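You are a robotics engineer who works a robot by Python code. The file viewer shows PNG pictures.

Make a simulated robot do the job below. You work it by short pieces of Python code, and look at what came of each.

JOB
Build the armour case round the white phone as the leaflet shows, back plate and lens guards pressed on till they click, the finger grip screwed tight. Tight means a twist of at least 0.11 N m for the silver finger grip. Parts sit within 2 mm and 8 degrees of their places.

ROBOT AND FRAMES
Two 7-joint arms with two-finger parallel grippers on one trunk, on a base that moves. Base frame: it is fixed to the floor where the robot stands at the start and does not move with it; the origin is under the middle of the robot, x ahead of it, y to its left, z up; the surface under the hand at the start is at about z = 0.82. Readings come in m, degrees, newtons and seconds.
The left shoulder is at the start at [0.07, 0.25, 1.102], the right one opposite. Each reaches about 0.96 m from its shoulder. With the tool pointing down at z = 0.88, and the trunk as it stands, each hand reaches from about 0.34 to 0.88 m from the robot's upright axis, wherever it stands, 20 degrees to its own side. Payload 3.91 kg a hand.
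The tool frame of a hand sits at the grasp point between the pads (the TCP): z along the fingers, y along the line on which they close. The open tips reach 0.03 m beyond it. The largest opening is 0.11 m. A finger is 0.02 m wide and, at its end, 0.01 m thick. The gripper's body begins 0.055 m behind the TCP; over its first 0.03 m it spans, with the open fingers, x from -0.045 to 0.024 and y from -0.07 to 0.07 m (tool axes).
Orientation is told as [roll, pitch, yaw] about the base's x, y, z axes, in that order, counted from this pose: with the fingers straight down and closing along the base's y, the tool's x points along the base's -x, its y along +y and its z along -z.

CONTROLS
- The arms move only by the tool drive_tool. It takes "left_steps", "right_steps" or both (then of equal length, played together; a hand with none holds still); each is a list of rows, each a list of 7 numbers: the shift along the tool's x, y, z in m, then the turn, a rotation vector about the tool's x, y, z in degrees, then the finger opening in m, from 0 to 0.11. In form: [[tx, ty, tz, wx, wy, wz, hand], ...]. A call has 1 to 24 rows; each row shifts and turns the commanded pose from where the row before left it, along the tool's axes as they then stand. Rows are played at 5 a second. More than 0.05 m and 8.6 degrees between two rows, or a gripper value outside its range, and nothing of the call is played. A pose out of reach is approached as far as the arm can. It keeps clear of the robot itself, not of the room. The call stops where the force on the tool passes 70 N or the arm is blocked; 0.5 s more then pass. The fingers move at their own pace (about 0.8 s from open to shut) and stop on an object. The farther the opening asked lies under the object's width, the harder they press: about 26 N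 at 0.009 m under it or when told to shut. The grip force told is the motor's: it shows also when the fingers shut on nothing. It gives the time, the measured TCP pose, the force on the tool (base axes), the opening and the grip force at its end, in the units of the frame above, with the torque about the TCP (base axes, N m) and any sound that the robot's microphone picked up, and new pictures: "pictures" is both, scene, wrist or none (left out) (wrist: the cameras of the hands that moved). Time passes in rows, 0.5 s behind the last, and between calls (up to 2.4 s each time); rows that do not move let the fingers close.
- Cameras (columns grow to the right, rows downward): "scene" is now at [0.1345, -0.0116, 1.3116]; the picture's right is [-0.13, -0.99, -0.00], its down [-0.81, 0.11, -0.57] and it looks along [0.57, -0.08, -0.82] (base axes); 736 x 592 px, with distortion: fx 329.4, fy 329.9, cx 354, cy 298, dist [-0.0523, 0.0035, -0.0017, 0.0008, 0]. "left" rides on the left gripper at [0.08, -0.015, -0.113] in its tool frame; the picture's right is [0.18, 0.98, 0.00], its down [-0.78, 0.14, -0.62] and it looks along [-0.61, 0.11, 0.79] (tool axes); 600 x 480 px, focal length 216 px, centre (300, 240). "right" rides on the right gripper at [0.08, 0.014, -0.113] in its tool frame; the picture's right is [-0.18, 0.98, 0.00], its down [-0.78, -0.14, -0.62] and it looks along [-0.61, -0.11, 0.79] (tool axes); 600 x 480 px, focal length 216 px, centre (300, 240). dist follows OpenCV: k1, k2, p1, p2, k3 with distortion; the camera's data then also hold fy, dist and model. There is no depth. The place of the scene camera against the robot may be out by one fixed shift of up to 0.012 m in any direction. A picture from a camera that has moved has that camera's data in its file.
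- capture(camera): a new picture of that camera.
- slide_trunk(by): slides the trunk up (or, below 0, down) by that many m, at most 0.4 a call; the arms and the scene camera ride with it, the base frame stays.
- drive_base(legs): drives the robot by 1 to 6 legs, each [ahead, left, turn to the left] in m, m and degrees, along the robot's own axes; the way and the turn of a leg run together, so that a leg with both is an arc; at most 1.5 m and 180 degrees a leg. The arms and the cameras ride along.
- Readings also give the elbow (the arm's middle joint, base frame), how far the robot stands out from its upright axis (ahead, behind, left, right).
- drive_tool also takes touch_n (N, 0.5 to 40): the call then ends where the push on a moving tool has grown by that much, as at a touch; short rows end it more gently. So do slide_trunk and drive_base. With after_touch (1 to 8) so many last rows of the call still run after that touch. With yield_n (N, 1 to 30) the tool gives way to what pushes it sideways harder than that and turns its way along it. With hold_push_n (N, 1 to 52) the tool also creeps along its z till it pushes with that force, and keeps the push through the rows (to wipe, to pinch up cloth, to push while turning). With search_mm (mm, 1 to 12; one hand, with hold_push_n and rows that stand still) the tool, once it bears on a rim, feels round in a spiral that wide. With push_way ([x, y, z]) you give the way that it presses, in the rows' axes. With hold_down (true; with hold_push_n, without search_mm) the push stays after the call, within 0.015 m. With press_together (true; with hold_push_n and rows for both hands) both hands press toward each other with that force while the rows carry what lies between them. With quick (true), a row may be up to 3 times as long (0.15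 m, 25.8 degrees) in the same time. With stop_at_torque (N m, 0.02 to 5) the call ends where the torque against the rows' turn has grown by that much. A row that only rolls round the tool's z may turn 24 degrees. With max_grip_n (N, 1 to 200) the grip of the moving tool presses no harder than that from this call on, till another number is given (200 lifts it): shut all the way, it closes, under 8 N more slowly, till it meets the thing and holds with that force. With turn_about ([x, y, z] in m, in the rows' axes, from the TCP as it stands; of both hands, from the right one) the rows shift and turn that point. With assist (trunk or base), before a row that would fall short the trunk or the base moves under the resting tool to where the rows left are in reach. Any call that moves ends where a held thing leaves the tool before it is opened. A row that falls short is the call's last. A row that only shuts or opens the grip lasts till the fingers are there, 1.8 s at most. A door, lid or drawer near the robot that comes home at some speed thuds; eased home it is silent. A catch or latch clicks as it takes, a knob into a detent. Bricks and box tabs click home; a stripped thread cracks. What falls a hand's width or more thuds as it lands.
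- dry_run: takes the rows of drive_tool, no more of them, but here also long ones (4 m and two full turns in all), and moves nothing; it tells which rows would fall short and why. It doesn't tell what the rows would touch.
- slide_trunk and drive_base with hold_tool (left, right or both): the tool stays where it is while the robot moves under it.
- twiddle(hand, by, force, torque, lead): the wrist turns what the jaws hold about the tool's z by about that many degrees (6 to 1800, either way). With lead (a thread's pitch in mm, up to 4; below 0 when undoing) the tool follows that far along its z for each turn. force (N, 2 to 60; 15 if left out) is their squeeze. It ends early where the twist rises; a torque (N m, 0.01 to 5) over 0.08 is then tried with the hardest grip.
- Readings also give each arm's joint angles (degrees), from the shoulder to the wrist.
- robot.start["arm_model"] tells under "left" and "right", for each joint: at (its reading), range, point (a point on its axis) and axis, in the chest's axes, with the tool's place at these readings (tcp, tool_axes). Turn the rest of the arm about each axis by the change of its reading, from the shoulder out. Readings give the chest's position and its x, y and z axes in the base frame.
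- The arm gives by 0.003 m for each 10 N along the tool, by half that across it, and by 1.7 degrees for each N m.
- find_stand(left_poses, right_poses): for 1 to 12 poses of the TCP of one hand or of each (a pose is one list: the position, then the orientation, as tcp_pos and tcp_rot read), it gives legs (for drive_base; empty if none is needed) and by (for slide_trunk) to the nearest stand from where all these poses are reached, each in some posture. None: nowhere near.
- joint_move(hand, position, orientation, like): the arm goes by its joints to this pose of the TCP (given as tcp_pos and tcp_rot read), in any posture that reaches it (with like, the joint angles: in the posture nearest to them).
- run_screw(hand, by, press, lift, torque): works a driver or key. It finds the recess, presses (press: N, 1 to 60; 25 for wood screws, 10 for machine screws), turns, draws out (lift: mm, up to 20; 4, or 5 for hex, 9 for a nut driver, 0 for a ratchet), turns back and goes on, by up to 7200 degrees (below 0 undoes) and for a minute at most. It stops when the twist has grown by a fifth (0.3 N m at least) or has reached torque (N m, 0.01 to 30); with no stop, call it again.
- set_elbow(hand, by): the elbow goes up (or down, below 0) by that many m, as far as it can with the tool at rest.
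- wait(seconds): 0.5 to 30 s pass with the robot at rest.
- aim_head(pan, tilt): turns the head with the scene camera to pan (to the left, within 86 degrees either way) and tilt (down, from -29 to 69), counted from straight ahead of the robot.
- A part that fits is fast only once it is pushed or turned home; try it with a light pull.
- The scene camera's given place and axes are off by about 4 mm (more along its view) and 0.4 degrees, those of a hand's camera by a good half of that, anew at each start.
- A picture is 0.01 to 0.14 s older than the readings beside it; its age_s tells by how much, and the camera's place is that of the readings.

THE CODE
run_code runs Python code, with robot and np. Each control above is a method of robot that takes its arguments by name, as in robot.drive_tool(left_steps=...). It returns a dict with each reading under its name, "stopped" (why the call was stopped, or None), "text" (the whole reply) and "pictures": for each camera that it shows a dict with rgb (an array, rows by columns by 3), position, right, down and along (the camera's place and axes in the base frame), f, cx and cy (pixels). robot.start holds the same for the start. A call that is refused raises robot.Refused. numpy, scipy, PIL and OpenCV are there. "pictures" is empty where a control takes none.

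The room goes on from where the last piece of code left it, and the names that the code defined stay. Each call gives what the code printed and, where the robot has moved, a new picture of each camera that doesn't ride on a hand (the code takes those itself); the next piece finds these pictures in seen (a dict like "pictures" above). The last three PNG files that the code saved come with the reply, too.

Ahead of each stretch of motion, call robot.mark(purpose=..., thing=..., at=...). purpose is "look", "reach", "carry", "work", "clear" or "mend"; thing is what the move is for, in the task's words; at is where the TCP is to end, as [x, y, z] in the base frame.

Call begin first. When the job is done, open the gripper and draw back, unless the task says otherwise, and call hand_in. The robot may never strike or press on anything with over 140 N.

Request:
begin()

```text
The code runs in /workdir/runs/start0.
time_s: 0.0
left_tcp_pos: [0.6263, 0.1509, 1.1599]
left_tcp_rot: [-0.1, 0.1, 0.0]
left_ft_force: [0.2, -0.1, -0.1]
left_moment: [0.0, 0.03, -0.02]
left_finger_gap: 0.1102
left_grasp_force: 0.1
left_joint angles: [103.3, 27.7, -72.1, 80.8, -81.4, 115.3, -123.2]
left_elbow: [0.4201, 0.4186, 1.191]
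right_tcp_pos: [0.4761, -0.3133, 1.1406]
right_tcp_rot: [0.0, 0.0, 0.0]
right_ft_force: [-0.1, -0.4, -0.5]
right_moment: [-0.01, -0.02, 0.0]
right_finger_gap: 0.1098
right_grasp_force: 0.0
right_joint angles: [105.7, 59.5, -72.3, 111.7, -69.6, 115.2, -122.0]
right_elbow: [0.2805, -0.5841, 1.1692]
trunk travel left (down, up): [-0.537, 0.403]
robot x, y, heading: [0.0003, -0.0006, -0.1]
stands out: [0.681, 0.29, 0.502, 0.665]
chest position: [0.0039, -0.0008, 1.1012]
chest axes: [[1.0, 0.0, -0.004], [0.0, 1.0, 0.0007], [0.004, -0.0007, 1.0]]
head pan, tilt: [-7.7, 54.7]
at 0 s; pictures: scene
```

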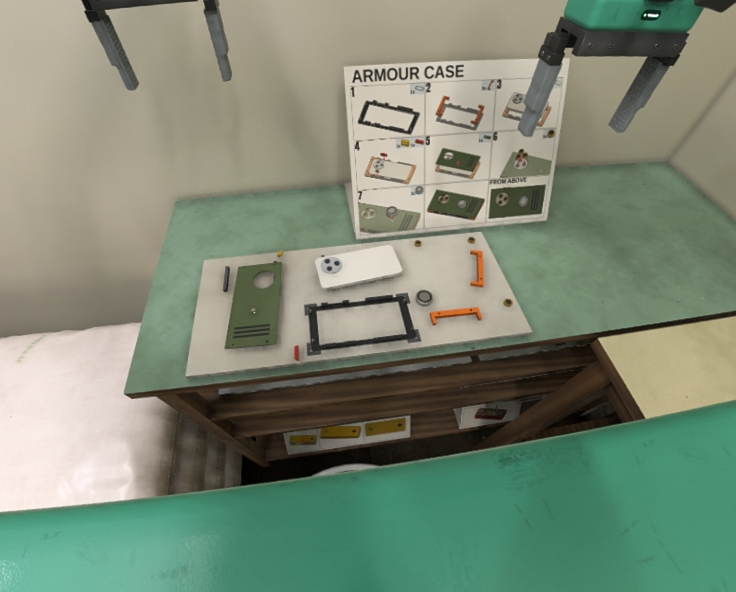

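```python
from PIL import Image
import cv2
print(robot.start.keys())
print(robot.start['arm_model'])
pics={}
for c in ['scene','left','right']:
    r=robot.capture(camera=c)
    pics[c]=r['pictures'][c]
    p=pics[c]
    print(c,{k:v for k,v in p.items() if k!='rgb'})
def up(img,box,s,name):
    x0,y0,x1,y1=box
    im=cv2.resize(np.ascontiguousarray(img[y0:y1,x0:x1]),None,fx=s,fy=s,interpolation=cv2.INTER_CUBIC)
    Image.fromarray(im).save(name)
up(pics['scene']['rgb'],(335,50,580,245),5,'a.png')
up(pics['left']['rgb'],(0,0,600,480),2,'b.png')
up(pics['right']['rgb'],(0,0,600,480),2,'c.png')
```

```text
dict_keys(['stopped', 'text', 'time_s', 'left_tcp_pos', 'left_tcp_rot', 'left_ft_force', 'left_moment', 'left_finger_gap', 'left_grasp_force', 'left_joint angles', 'left_elbow', 'right_tcp_pos', 'right_tcp_rot', 'right_ft_force', 'right_moment', 'right_finger_gap', 'right_grasp_force', 'right_joint angles', 'right_elbow', 'trunk travel left (down, up)', 'robot x, y, heading', 'stands out', 'chest position', 'chest axes', 'head pan, tilt', 'pictures', 'arm_model'])
{'left': {'at': [103.33, 27.72, -72.14, 80.79, -81.42, 115.25, -123.16], 'range': [[-66.0, 170.0], [-23.0, 147.0], [-147.0, 147.0], [2.0, 144.0], [-164.0, 164.0], [-115.0, 115.0], [-172.0, 172.0]], 'point': [[0.0656, 0.1752, 0.0005], [0.0656, 0.2508, 0.0004], [0.1689, 0.3067, 0.0253], [0.417, 0.4201, 0.0913], [0.4911, 0.3424, 0.1451], [0.6148, 0.152, 0.2535], [0.6152, 0.1519, 0.1985]], 'axis': [[0.0, -1.0, 0.0007], [-0.2345, 0.0007, 0.9721], [-0.8605, -0.4654, -0.2072], [0.3619, -0.2721, -0.8916], [-0.4917, 0.7569, -0.4306], [0.8371, 0.547, 0.0055], [-0.007, 0.0007, 1.0]], 'slides': [False, False, False, False, False, False, False], 'tcp': [0.6161, 0.1518, 0.0635], 'tool_axes': [[-1.0, 0.0, -0.007], [0.0, 1.0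, -0.0007], [0.007, -0.0007, -1.0]]}, 'right': {'at': [105.74, 59.49, -72.35, 111.65, -69.58, 115.22, -121.97], 'range': [[-66.0, 170.0], [-23.0, 147.0], [-147.0, 147.0], [2.0, 144.0], [-164.0, 164.0], [-115.0, 115.0], [-172.0, 172.0]], 'point': [[0.0656, -0.1736, 0.0007], [0.0656, -0.2492, 0.0008], [0.1242, -0.3526, 0.0176], [0.275, -0.5841, 0.0672], [0.3456, -0.5056, 0.1244], [0.4654, -0.3124, 0.2323], [0.4658, -0.3125, 0.1773]], 'axis': [[0.0, -1.0, 0.0007], [0.2751, -0.0007, -0.9614], [0.4881, -0.8614, 0.1403], [-0.5133, -0.1533, 0.8444], [0.476, 0.7678, 0.4288], [-0.8483, 0.5294, -0.0063], [0.007, -0.0008, -1.0]], 'slides': [False, False, False, False, False, False, False], 'tcp': [0.4667, -0.3126, 0.0423], 'tool_axes': [[-1.0, -0.0001, -0.007], [0.0, 1.0, -0.0008], [0.007, -0.0008, -1.0]]}}
scene {'position': array([ 0.1345, -0.0116,  1.3116]), 'right': array([-1.333e-01, -9.911e-01, -2.000e-04]), 'down': array([-0.8113,  0.1092, -0.5743]), 'along': array([ 0.5692, -0.0764, -0.8186]), 'f': 329.4, 'cx': 354.0, 'cy': 298.0, 'fy': 329.9, 'dist': array([-0.0523,  0.0035, -0.0017,  0.0008,  0.    ]), 'model': 'radial', 'age_s': 0.025}
left {'position': array([0.5448, 0.1354, 1.2733]), 'right': array([-0.1788,  0.9839,  0.0012]), 'down': array([0.7756, 0.1402, 0.6154]), 'along': array([ 0.6053,  0.111 , -0.7882]), 'f': 215.6, 'cx': 300.0, 'cy': 240.0, 'age_s': 0.025}
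right {'position': array([ 0.3955, -0.2999,  1.2525]), 'right': array([0.1778, 0.984 , 0.0012]), 'down': array([ 0.7769, -0.1412,  0.6136]), 'along': array([ 0.604 , -0.1082, -0.7897]), 'f': 215.6, 'cx': 300.0, 'cy': 240.0, 'age_s': 0.024}
at 0 s; pictures: a.png, b.png, c.png
```

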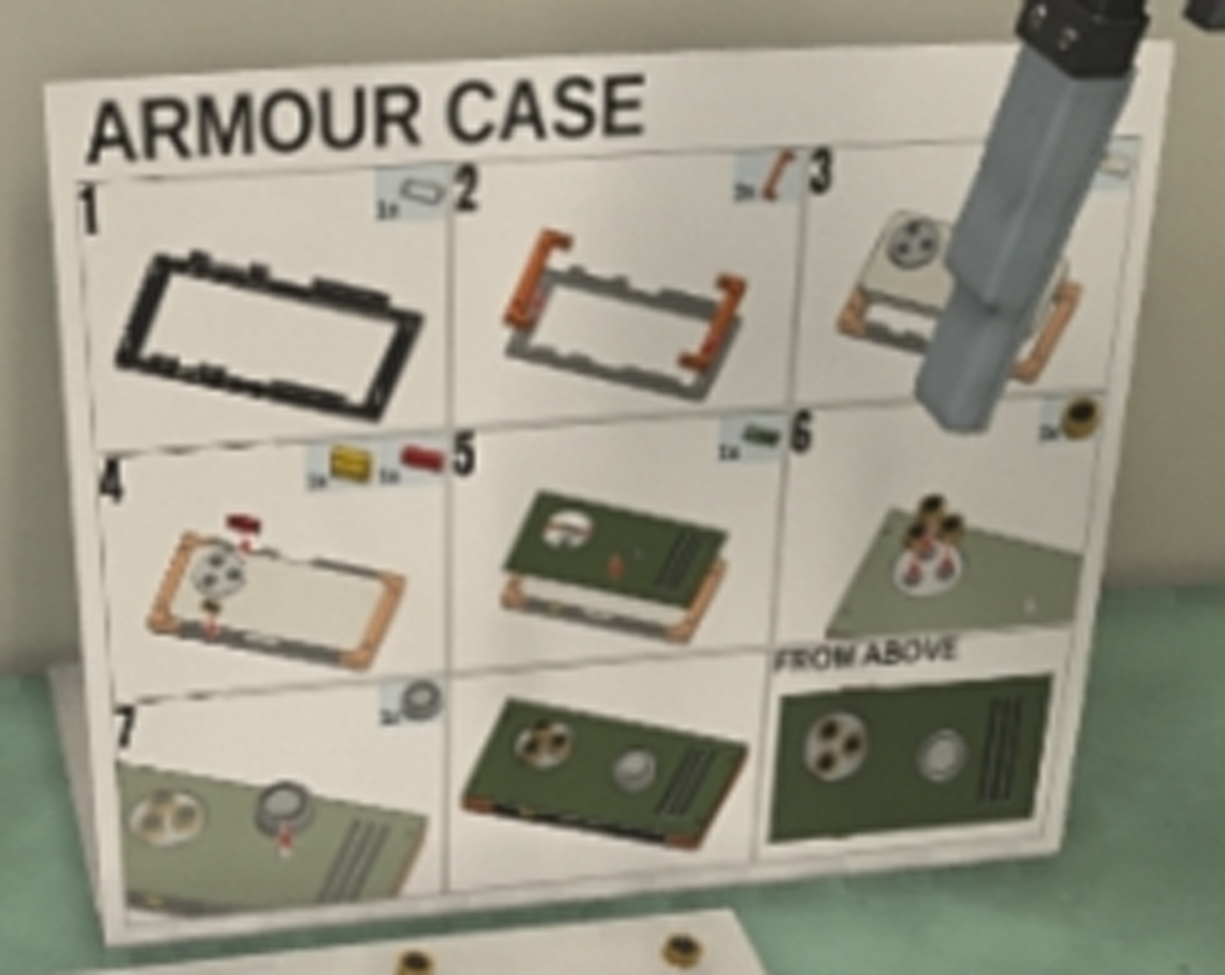

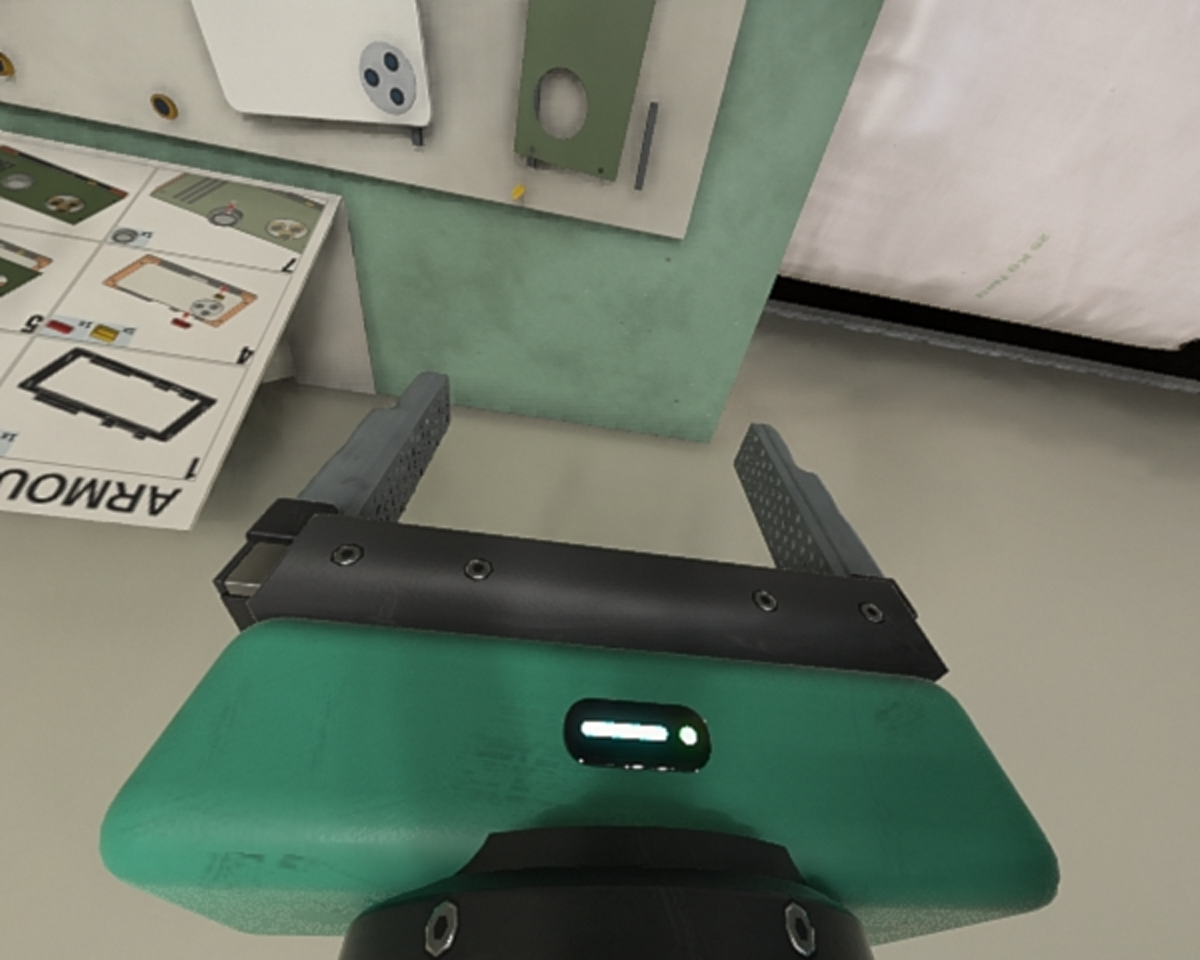

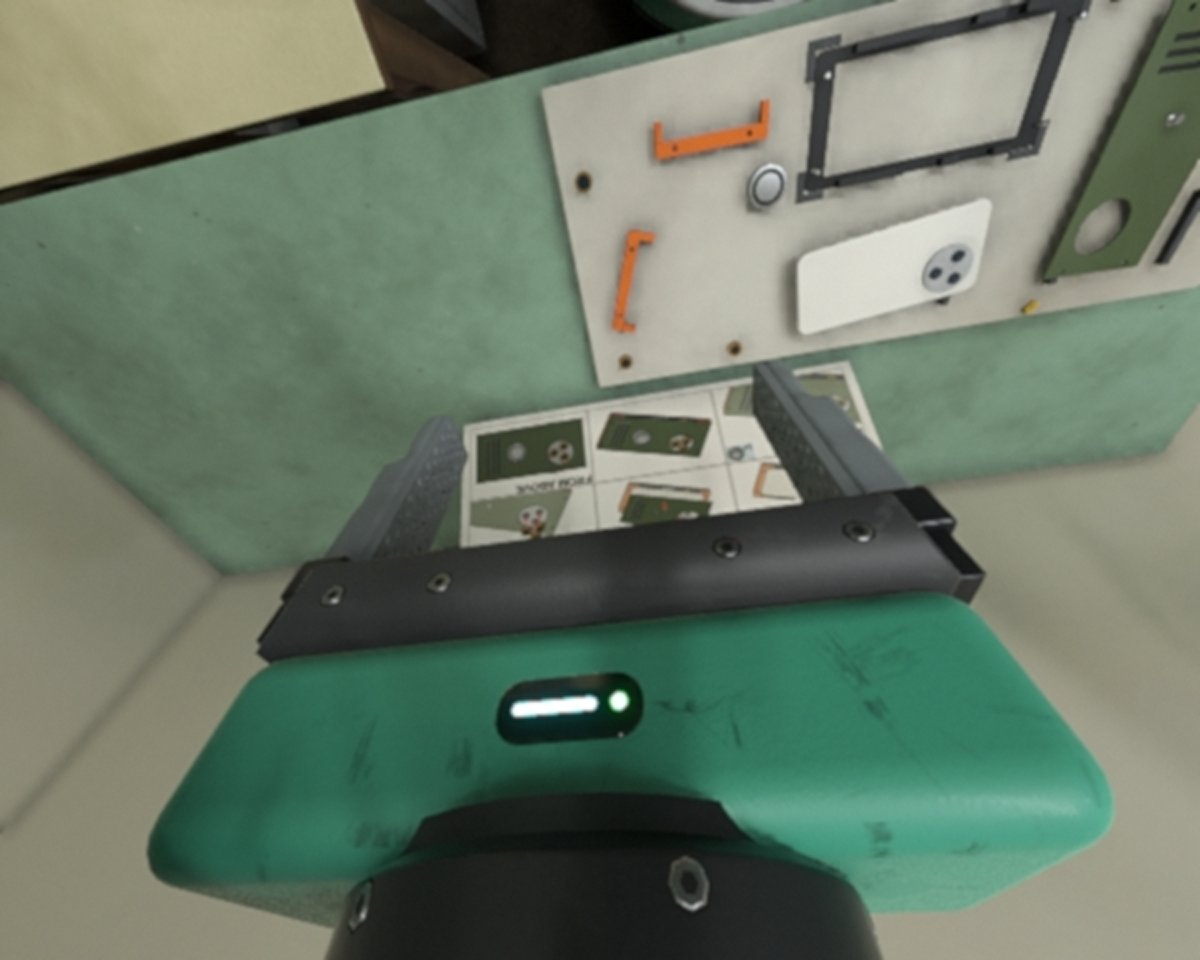

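```python
def cap(c,n=6):
    ims=[]
    for i in range(n):
        p=robot.capture(camera=c)['pictures'][c]
        ims.append(p['rgb'].astype(float))
    p=dict(p); p['rgb']=np.clip(np.mean(ims,0),0,255).round().astype(np.uint8); p['sd']=np.std(ims,0).mean()
    return p
for c in ['scene','left','right']:
    pics[c]=cap(c); print(pics[c]['sd'])
S0,L0,R0=pics['scene'],pics['left'],pics['right']
up(S0['rgb'],(180,220,370,385),7,'a.png')
up(S0['rgb'],(350,220,540,385),7,'b.png')
up(R0['rgb'][::-1,::-1],(0,270,340,480),4,'c.png')
```

```text
0.691863649265995
5.533528926060205
5.136683538872325
at 0 s; pictures: a.png, b.png, c.png
```

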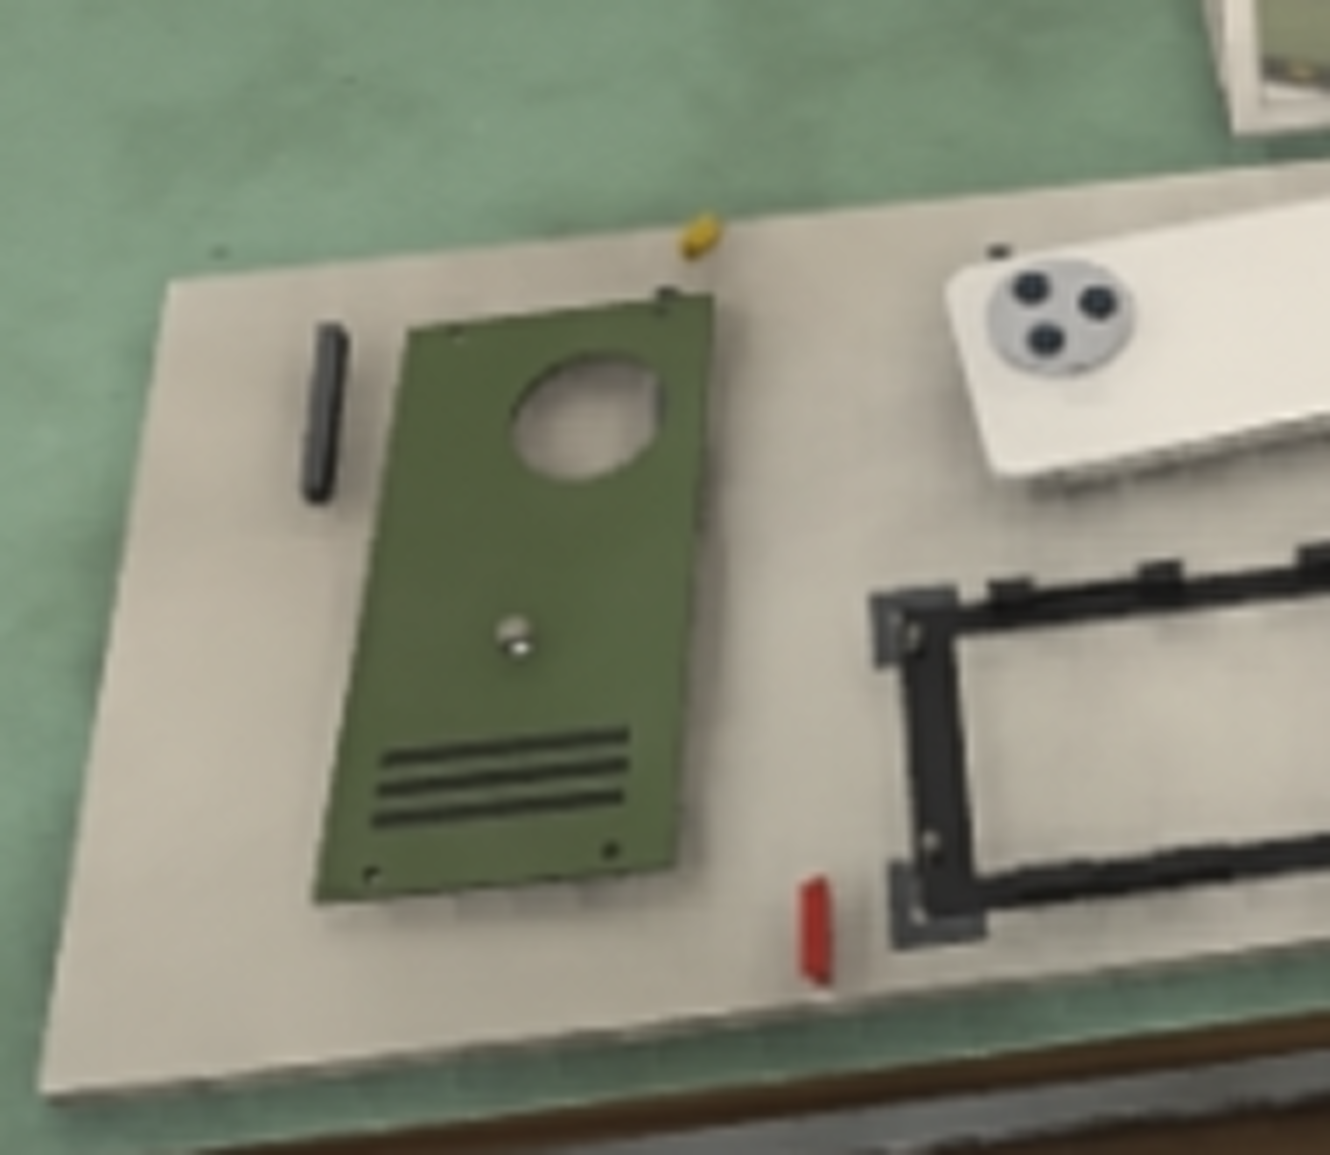

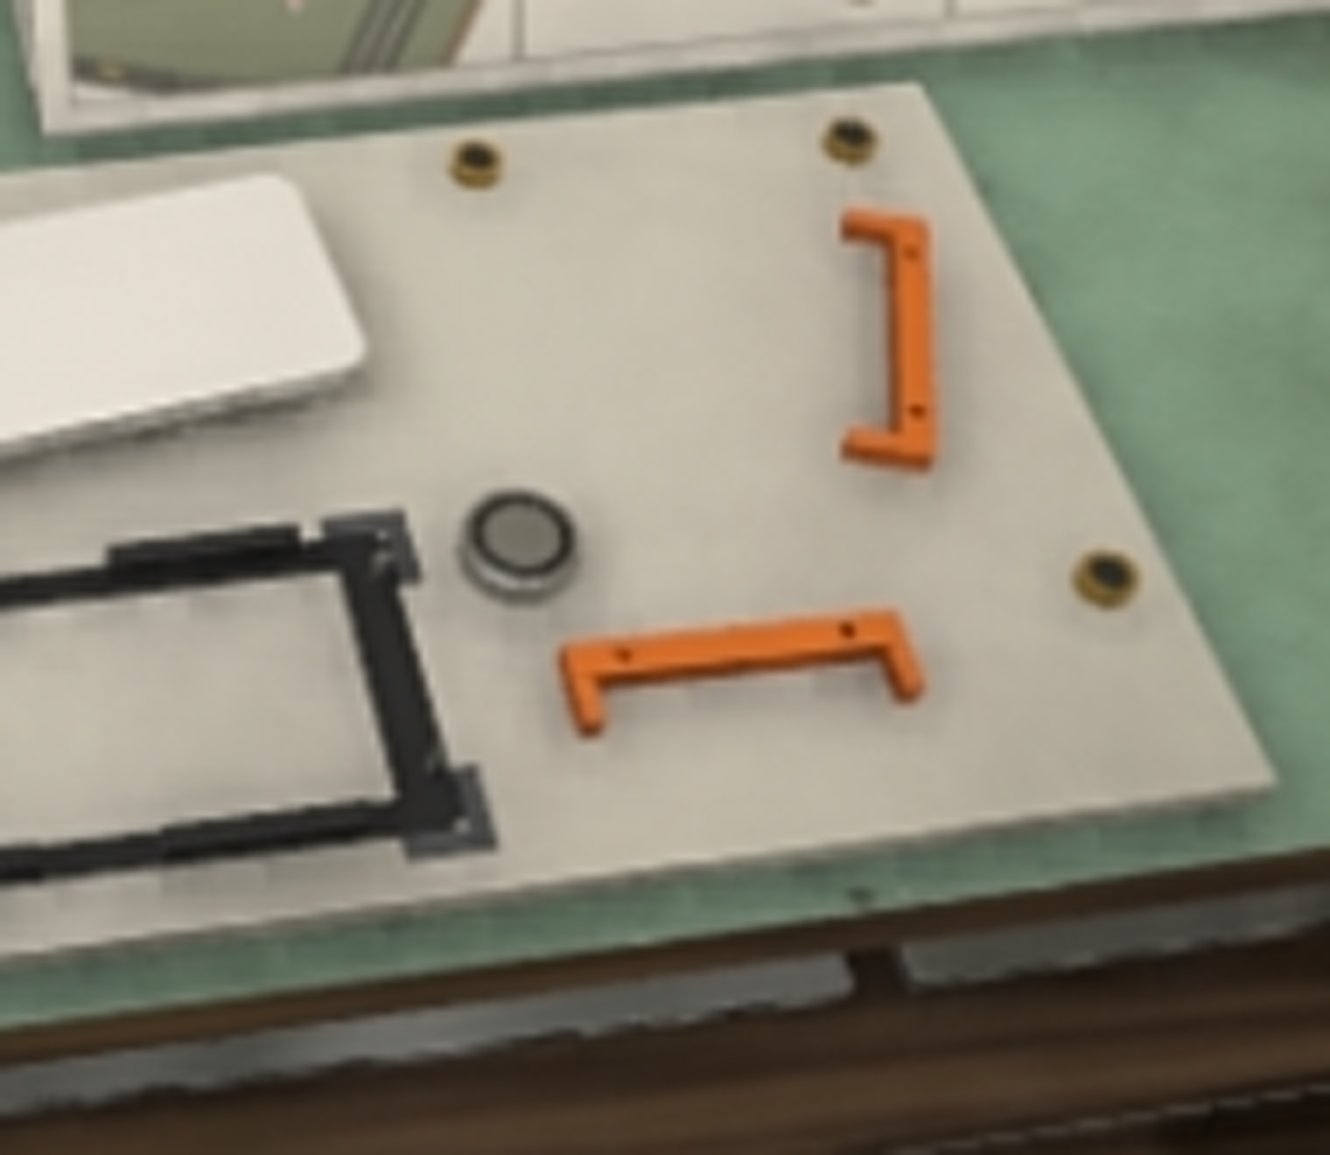

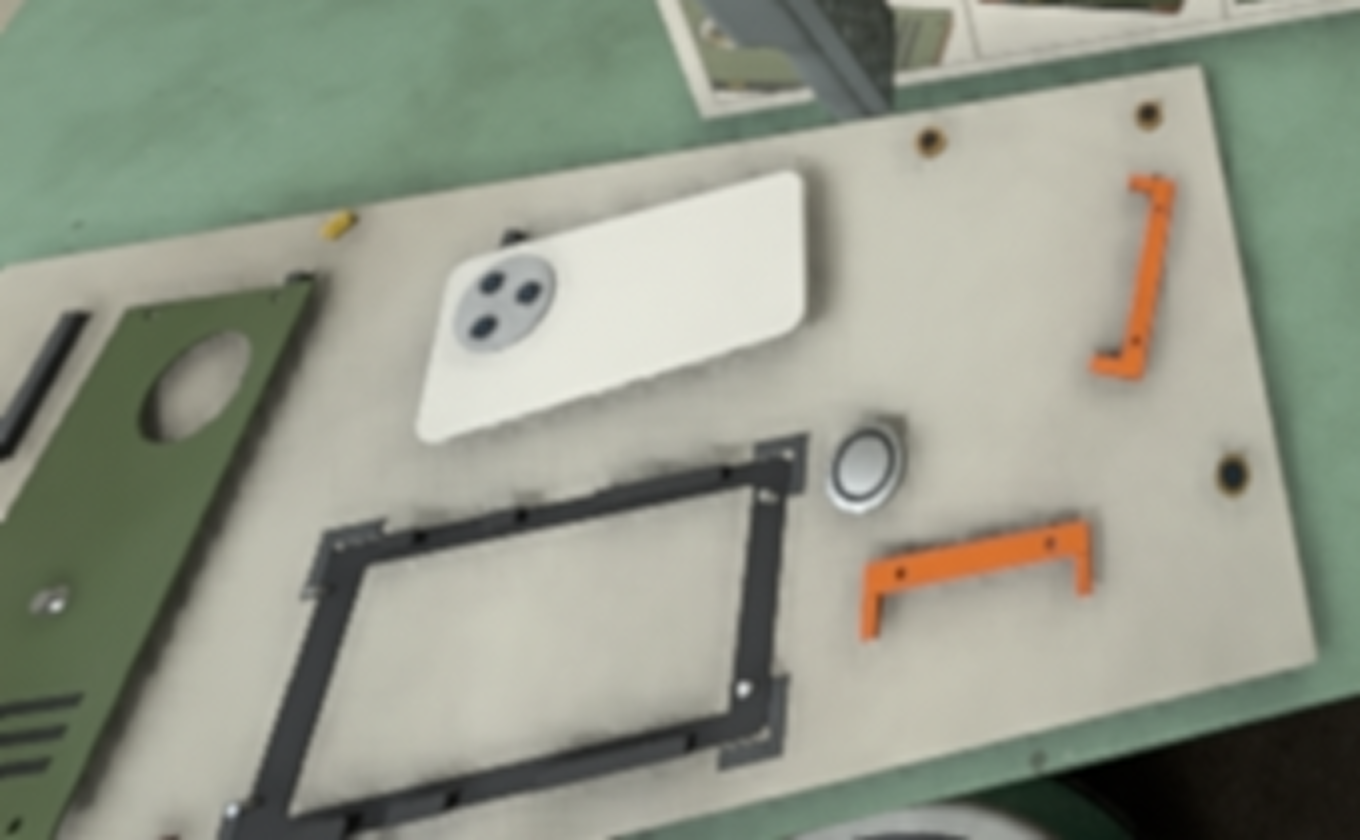

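```python
from scipy.spatial.transform import Rotation as Rot
from scipy.optimize import least_squares
def camR(p):
    R=np.array([p['right'],p['down'],p['along']]).T
    u,s,vt=np.linalg.svd(R); return u@vt
def Kd(p):
    K=np.array([[p['f'],0,p['cx']],[0,p.get('fy',p['f']),p['cy']],[0,0,1.]])
    return K,np.array(p.get('dist',np.zeros(5)),float)
def proj(p,X):
    X=np.asarray(X,float); sh=X.shape[:-1]; X=X.reshape(-1,3)
    c=(X-p['position'])@camR(p)
    x=c[:,0]/c[:,2]; y=c[:,1]/c[:,2]
    K,d=Kd(p); r2=x*x+y*y
    rad=1+d[0]*r2+d[1]*r2**2+d[4]*r2**3
    xd=x*rad+2*d[2]*x*y+d[3]*(r2+2*x*x); yd=y*rad+d[2]*(r2+2*y*y)+2*d[3]*x*y
    return np.stack([K[0,0]*xd+K[0,2],K[1,1]*yd+K[1,2]],-1).reshape(sh+(2,))
def ray(p,uv):
    K,d=Kd(p)
    n=cv2.undistortPoints(np.array(uv,float).reshape(-1,1,2),K,d).reshape(-1,2)
    v=np.c_[n,np.ones(len(n))]@camR(p).T
    return (v/np.linalg.norm(v,axis=1,keepdims=True)).squeeze()
def onz(p,uv,z):
    v=np.atleast_2d(ray(p,uv)); t=(z-p['position'][2])/v[:,2]
    return (p['position']+v*t[:,None]).squeeze()
def tri(obs):
    A=np.zeros((3,3));b=np.zeros(3)
    for p,uv in obs:
        v=ray(p,uv);M=np.eye(3)-np.outer(v,v);A+=M;b+=M@p['position']
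    X=np.linalg.solve(A,b)
    return X,[np.round(proj(p,X)-np.array(uv),2) for p,uv in obs]
def ortho(p,xr,yr,z,res=0.0005,name=None,grid=0.01,gain=1.0,gamma=1.0):
    xs=np.arange(xr[1],xr[0],-res); ys=np.arange(yr[1],yr[0],-res)
    X=np.stack(np.broadcast_arrays(xs[:,None],ys[None,:],z),-1)
    uv=proj(p,X).astype(np.float32)
    im=cv2.remap(p['rgb'],uv[...,0],uv[...,1],cv2.INTER_CUBIC)
    im=np.clip(255*(im/255.*gain)**gamma,0,255).astype(np.uint8)
    if grid:
        for gx in np.arange(np.ceil(xr[0]/grid)*grid,xr[1],grid):
            r=int(round((xr[1]-gx)/res)); cv2.line(im,(0,r),(8,r),(255,0,0),1); cv2.putText(im,'%d'%round(gx*1000),(10,r+4),0,0.4,(0,0,255),1)
            for gy in np.arange(np.ceil(yr[0]/grid)*grid,yr[1],grid):
                c=int(round((yr[1]-gy)/res)); cv2.circle(im,(c,r),1,(0,120,255),-1)
        for gy in np.arange(np.ceil(yr[0]/grid)*grid,yr[1],grid):
            c=int(round((yr[1]-gy)/res)); cv2.line(im,(c,0),(c,8),(255,0,0),1); cv2.putText(im,'%d'%round(gy*1000),(c-14,20),0,0.4,(0,0,255),1)
    if name: Image.fromarray(im).save(name)
    return im
np.set_printoptions(precision=4,suppress=True,linewidth=150)
def sp(x,y,x0,y0,s): return (x0+(x+0.5)/s-0.5,y0+(y+0.5)/s-0.5)
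def rp(x,y):
    u,v=sp(x,y,0,270,4); return (599-u,479-v)
print('mat corner FR',tri([(S0,sp(918,84,350,220,7)),(R0,rp(1199,65))]))
print('mat corner NR',tri([(S0,sp(1277,781,350,220,7)),(R0,rp(1317,658))]))
print('mat corner FL',tri([(S0,sp(170,283,180,220,7)),(L0,sp(683,238,0,0,2))]))
print('lens',tri([(S0,sp(1098,301,180,220,7)),(R0,rp(528,292)),(L0,sp(371,77,0,0,2))]))
print('hole',tri([(S0,sp(624,655,350,220,7)),(R0,rp(901,573))]))
print('hole',tri([(S0,sp(847,630,350,220,7)),(R0,rp(1049,543))]))
print('grip',tri([(S0,sp(521,536,350,220,7)),(R0,rp(863,466))]))
print('plate corner',tri([(S0,sp(713,295,180,220,7)),(L0,sp(514,152,0,0,2))]))
ortho(S0,(0.33,0.68),(-0.36,0.28),0.826,0.0005,'a.png',0.02)
up(L0['rgb'][::-1,::-1],(410,200,600,430),6,'b.png')
up(R0['rgb'][::-1,::-1],(150,200,380,310),6,'c.png')
```

```text
mat corner FR (array([ 0.5894, -0.3346,  0.8424]), [array([0.3 , 0.27]), array([0.29, 0.28])])
mat corner NR (array([ 0.3566, -0.3366,  0.8416]), [array([-0.87, -0.43]), array([-0.89, -0.84])])
mat corner FL (array([0.5969, 0.2221, 0.8323]), [array([ 0.57, -0.14]), array([ 0.61, -0.09])])
lens (array([ 0.535 , -0.0325,  0.8525]), [array([-0.15,  0.82]), array([-0.39,  2.07]), array([-0.35, -1.94])])
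hole (array([ 0.4077, -0.1913,  0.8473]), [array([0.02, 0.02]), array([0.02, 0.03])])
hole (array([ 0.4064, -0.2458,  0.8492]), [array([-0.17, -0.13]), array([-0.17, -0.18])])
grip (array([ 0.4438, -0.1756,  0.8482]), [array([0.29, 0.27]), array([0.29, 0.33])])
plate corner (array([0.562 , 0.0694, 0.8425]), [array([ 0.09, -0.04]), array([ 0.11, -0.03])])
at 0 s; pictures: a.png, b.png, c.png
```

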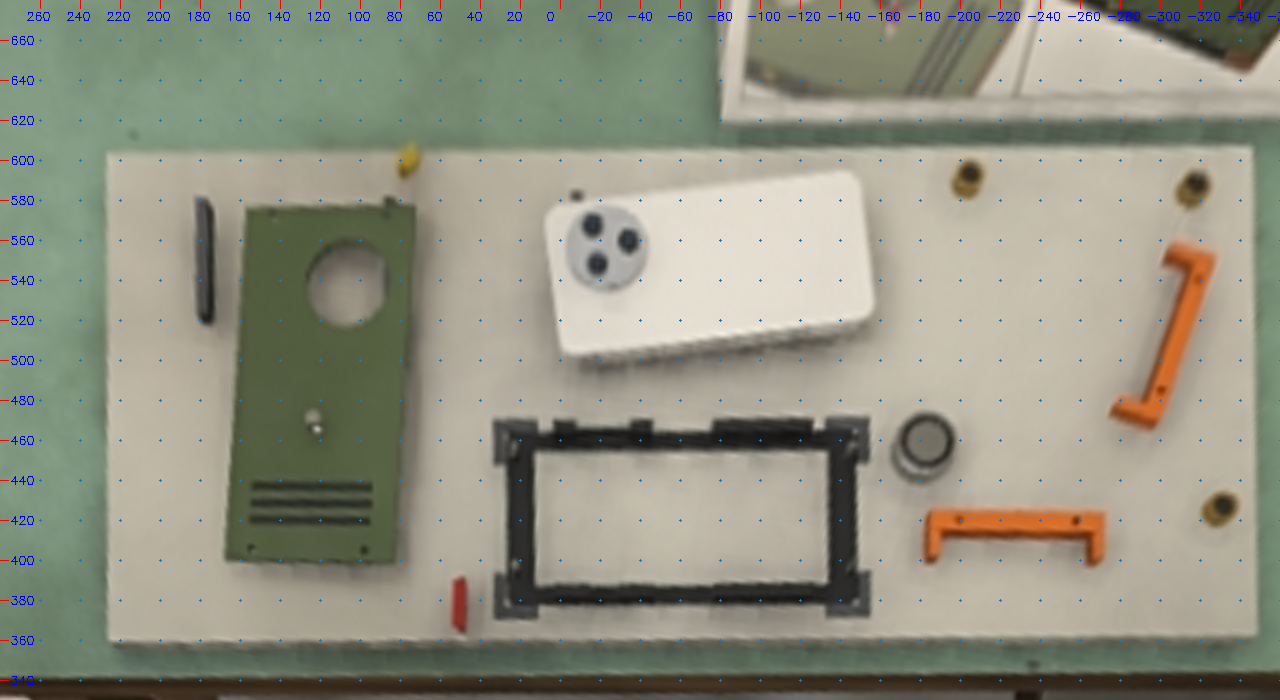

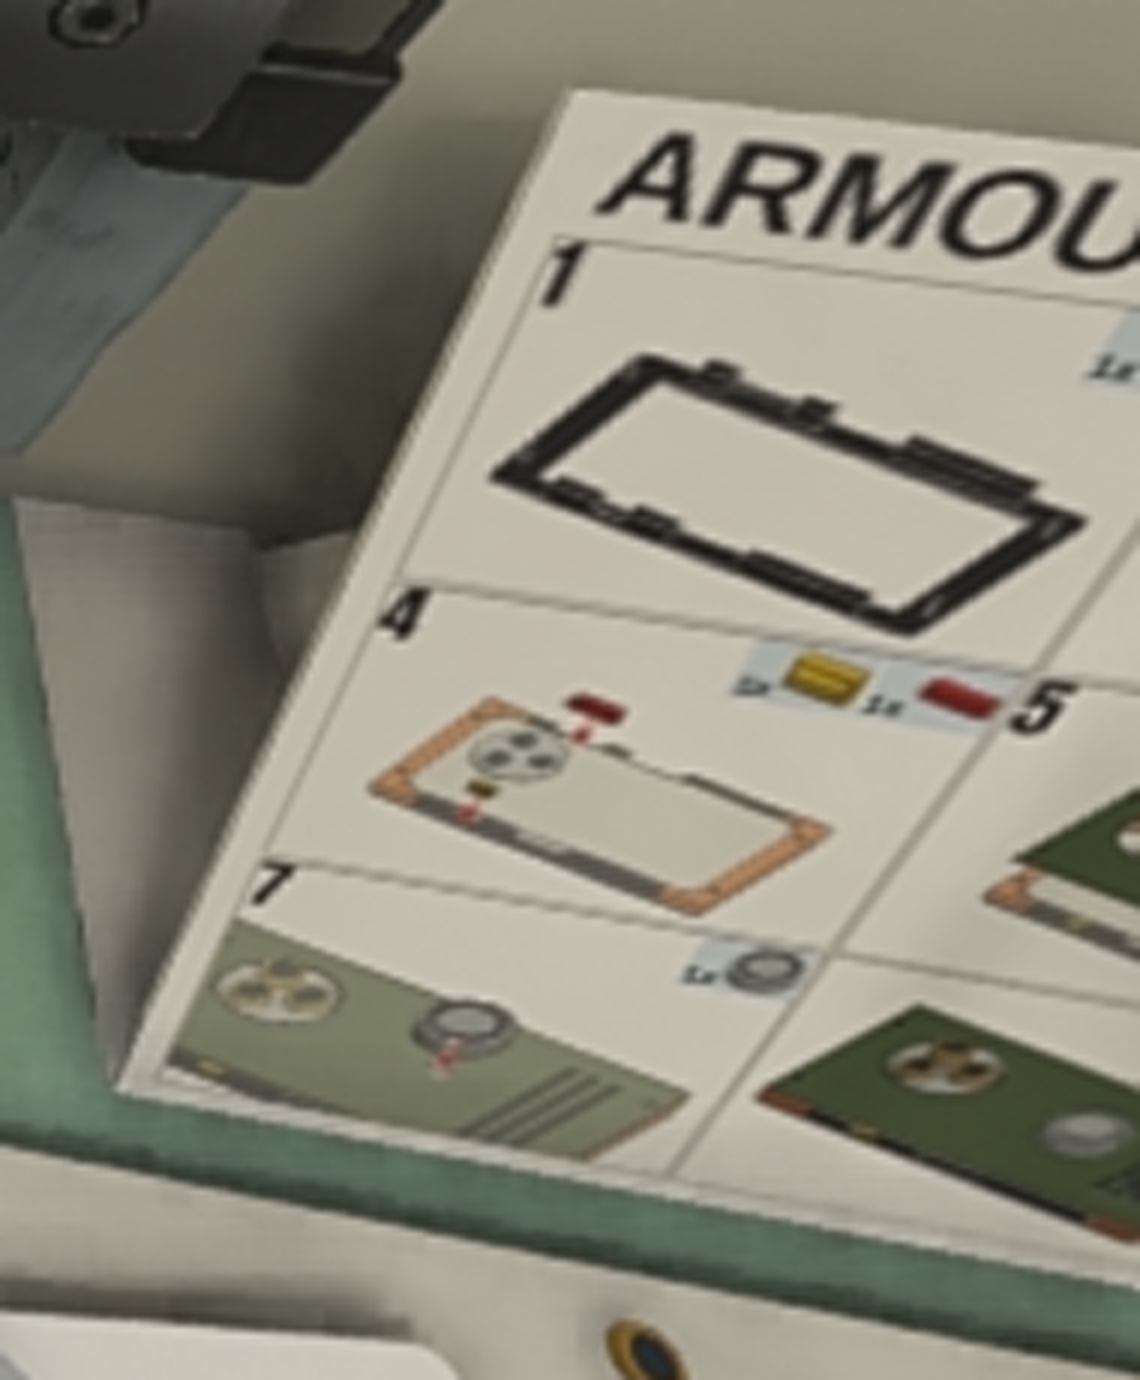

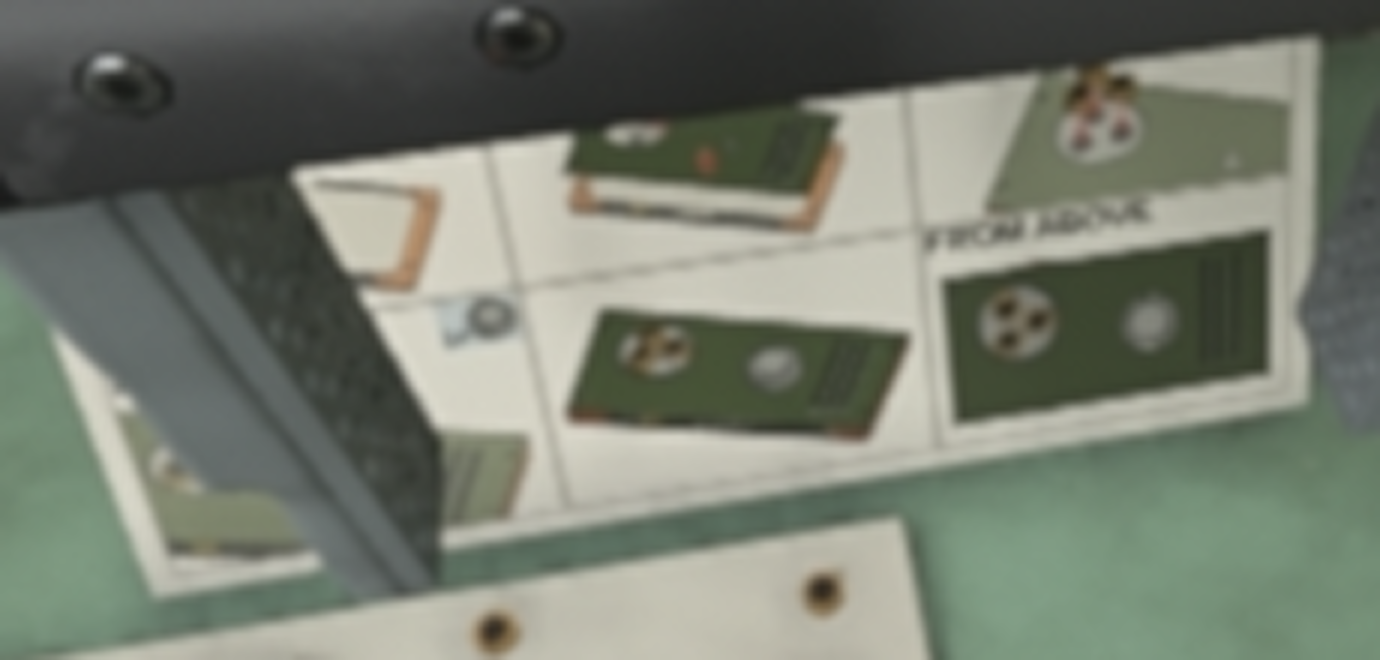

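```python
Lp=lambda x,y: sp(x,y,0,0,2)
for nm,r_,l_,s_ in [('lens',rp(528,292),Lp(371,77),sp(1098,301,180,220,7)),('lens2',rp(491,282),Lp(397,96),sp(1030,288,180,220,7)),('lens3',rp(483,328),Lp(391,61),sp(1045,339,180,220,7)),('guard',rp(930,140),Lp(164,106),sp(478,158,350,220,7)),('yellow',rp(338,224),Lp(518,191),sp(701,236,180,220,7)),('leaf corner',rp(704,117),Lp(340,194),sp(44,133,350,220,7))]:
    X,e=tri([(R0,r_),(L0,l_)]); print(nm,X,e,onz(S0,s_,X[2])-X)
print('leaf top',tri([(S0,sp(46,84,335,50,5)),(L0,Lp(191,529))]))
def Rbase(rot):
    return Rot.from_euler('xyz',rot,degrees=True).as_matrix()@np.diag([-1.,1,-1])
def pose(r,h): return np.array(r[h+'_tcp_pos'],float),Rbase(r[h+'_tcp_rot'])
for h,p in [('left',L0),('right',R0)]:
    t,R=pose(robot.start,h); print(h,R.T@(p['position']-t)); print(R.T@camR(p))
print(robot.capture(camera='left').keys())
print(robot.find_stand(right_poses=[[0.505,-0.305,0.856,0,0,-18],[0.415,-0.14,0.858,0,0,0],[0.415,-0.225,0.856,0,0,-90],[0.415,0.02,0.858,0,0,0],[0.58,-0.2,0.856,0,0,0],[0.58,-0.31,0.856,0,0,0]])['text'])
print(robot.find_stand(left_poses=[[0.535,-0.07,0.865,0,0,96],[0.415,-0.06,0.858,0,0,90],[0.375,0.05,0.856,0,0,0],[0.375,-0.02,0.858,0,0,90],[0.59,0.075,0.856,0,0,-30],[0.48,0.115,0.856,0,0,0]])['text'])
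```

```text
lens [ 0.5346 -0.0321  0.8506] [array([-0.78,  1.57]), array([ 0.42, -2.03])] [ 0.0039 -0.0009  0.    ]
lens2 [ 0.5419 -0.015   0.8503] [array([-0.8 ,  1.54]), array([ 0.46, -1.95])] [ 0.0039 -0.0006  0.    ]
lens3 [ 0.5233 -0.0173  0.8501] [array([-0.91,  1.69]), array([ 0.45, -2.2 ])] [ 0.0045 -0.0007  0.    ]
guard [ 0.5797 -0.1975  0.8336] [array([-0.34,  1.4 ]), array([ 0.35, -1.9 ])] [ 0.0061 -0.0046  0.    ]
yellow [0.5862 0.0737 0.836 ] [array([-0.66,  1.09]), array([ 0.46, -1.21])] [0.004  0.0002 0.    ]
leaf corner [ 0.6168 -0.0797  0.8242] [array([-0.39,  1.17]), array([ 0.42, -1.41])] [ 0.0049 -0.0012  0.    ]
leaf top (array([ 0.7725, -0.0784,  1.0854]), [array([-0.56,  1.35]), array([-1.93,  1.27])])
left [ 0.0817 -0.0157 -0.1132]
[[ 0.1788 -0.7746 -0.6067]
 [ 0.9839  0.1391  0.1124]
 [-0.0026 -0.617   0.787 ]]
right [ 0.0806  0.0134 -0.1119]
[[-0.1778 -0.7769 -0.604 ]
 [ 0.9841 -0.1412 -0.1082]
 [-0.0012 -0.6136  0.7896]]
dict_keys(['stopped', 'text', 'taken', 'pictures'])
legs: []
by: 0.0
legs: []
by: 0.0
at 0 s; pictures: scene
```

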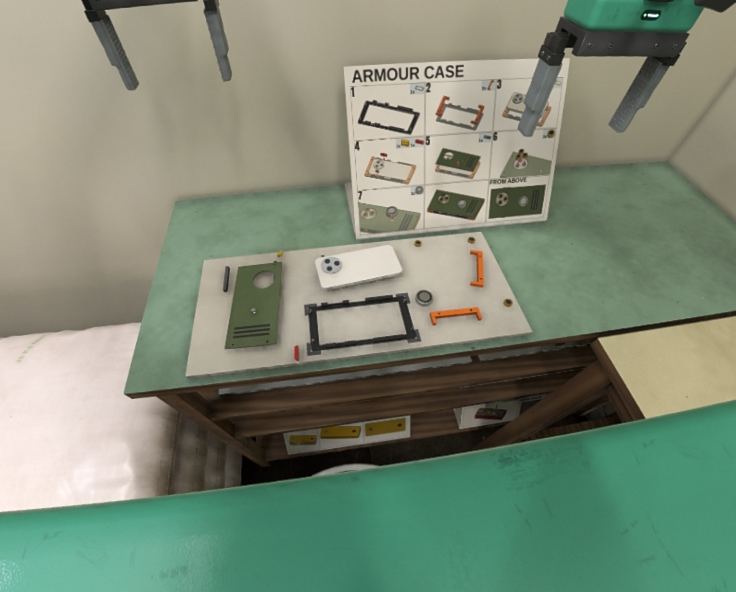

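```python
from scipy.interpolate import PchipInterpolator
from scipy.spatial.transform import Slerp
last=dict(robot.start)
cmd={h:dict(p=pose(last,h)[0],R=Rbase([0,0,0]),g=0.11) for h in ['left','right']}
LOG=[]
def rows_from(h,poses):
    p,R=cmd[h]['p'].copy(),cmd[h]['R'].copy(); rows=[]
    for q,Q,g in poses:
        rows.append([*(R.T@(q-p)),*Rot.from_matrix(R.T@Q).as_rotvec(degrees=True),float(np.clip(g,0,0.11))]); p,R=q,Q
    return [[float(x) for x in r] for r in rows]
def eul(R): return Rot.from_matrix(R@np.diag([-1.,1,-1])).as_euler('xyz',degrees=True)
def plan(h,wps,vmax=0.04,wmax=8.0,nmin=3):
    # wps: (pos, [roll,pitch,yaw] or yaw, opening); smooth eased path through them
    e0=eul(cmd[h]['R']); W=[[*cmd[h]['p'],*e0,cmd[h]['g']]]
    for pos,e,g in wps:
        e=[0,0,e] if np.isscalar(e) else list(e)
        W.append([*pos,*e,W[-1][6] if g is None else g])
    W=np.array(W,float)
    W[0,5]+=360*np.round((W[1,5]-W[0,5])/360)
    d=np.maximum(np.linalg.norm(np.diff(W[:,:3],axis=0),axis=1)/vmax,np.linalg.norm(np.diff(W[:,3:6],axis=0),axis=1)/wmax)+1e-6
    d=d**0.75
    s=np.r_[0,np.cumsum(d)]; s/=s[-1]
    f=PchipInterpolator(s,W,axis=0)
    for n in range(nmin,80):
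        t=np.linspace(0,1,400); v=np.minimum(1,np.minimum(t,1-t)/min(0.5,3.0/n))+0.05; c=np.r_[0,np.cumsum((v[1:]+v[:-1])/2)]; c/=c[-1]
        u=np.interp(np.arange(1,n+1)/n,t,c); P=f(u)
        poses=[(w[:3],Rbase(w[3:6]),w[6]) for w in P]
        rows=np.array(rows_from(h,poses))
        if np.linalg.norm(rows[:,:3],axis=1).max()<=vmax and np.linalg.norm(rows[:,3:6],axis=1).max()<=wmax: break
    return poses
def show(r,h):
    print('t',r['time_s'],'stop:',r['stopped'],'| pos',r[h+'_tcp_pos'],'rot',r[h+'_tcp_rot'],'F',r[h+'_ft_force'],'M',r[h+'_moment'],'gap',r[h+'_finger_gap'],'grip',r[h+'_grasp_force'],'q',r[h+'_joint angles'])
    known=set(robot.start.keys())
    for k in r:
        if k not in known: print('  ',k,':',r[k])
    for ln in r['text'].split('\n'):
        if ln.split(':')[0] not in known and ln.split(':')[0] not in r: print('  >',ln)
def run(h,poses,**kw):
    global last
    for i in range(0,len(poses),24):
        ch=poses[i:i+24]
        r=robot.drive_tool(**{h+'_steps':rows_from(h,ch)},**kw)
        cmd[h].update(p=np.array(ch[-1][0],float),R=ch[-1][1],g=ch[-1][2]); last=r
        if r['stopped']:
            cmd[h]['p']=pose(r,h)[0]; break
    show(r,h); print('   cmd',cmd[h]['p'],eul(cmd[h]['R'])); return r
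def go(h,wps,vmax=0.04,wmax=8.0,nmin=3,**kw): return run(h,plan(h,wps,vmax,wmax,nmin),**kw)
def dry(h,wps,**kw):
    ps=plan(h,wps,**kw); n=len(ps)
    if n>24: ps=[ps[int(i)] for i in np.linspace(0,n-1,24).round()]
    print(n,'rows;',robot.dry_run(**{h+'_steps':rows_from(h,ps)})['text'])
V={}
def snap(h,name,n=4):
    p=cap(h,n); p['hand']=h
    if h!='scene':
        p['tcp'],p['R']=pose(last,h); p['gap']=last[h+'_finger_gap']; p['cmd']=dict(cmd[h])
        print(name,'cam in tool',p['R'].T@(p['position']-p['tcp']),'in cmd',cmd[h]['R'].T@(p['position']-cmd[h]['p']),Rot.from_matrix(p['R'].T@camR(p)).as_rotvec(degrees=True))
    V[name]=p; return p
def view(p,name,box=(0,0,600,480),s=2): up(p['rgb'],box,s,name)
for p,h,nm in [(L0,'left','L0'),(R0,'right','R0')]:
    p['hand']=h; p['tcp'],p['R']=pose(last,h); p['gap']=0.11; p['cmd']=dict(cmd[h]); V[nm]=p
w=[([0.497,-0.306,0.95],-19,0.045)]
dry('right',w)
robot.mark(purpose='reach',thing='orange bumper',at=[0.504,-0.305,0.856])
r=go('right',w)
p=snap('right','R1'); view(p,'a.png')
S1=snap('scene','S1'); up(S1['rgb'],(335,50,580,245),5,'b.png')
```

```text
8 rows; every row is in reach
t 2.7 stop: None | pos [0.4942, -0.3082, 0.95] rot [-0.2, 0.2, -18.8] F [-0.1, -0.5, 0.3] M [0.01, -0.01, -0.01] gap 0.0447 grip 0.1 q [94.5, 63.7, -88.7, 118.9, -85.8, 93.8, -105.9]
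   right joints allow a turn about the tool's z of : [270.0, -60.0]
   cmd [ 0.497 -0.306  0.95 ] [  0.   0. -19.]
R1 cam in tool [ 0.0797  0.0145 -0.1129] in cmd [ 0.0813  0.0117 -0.1131] [-27.7778 -33.1033  96.1688]
at 3 s; pictures: scene, a.png, b.png
```

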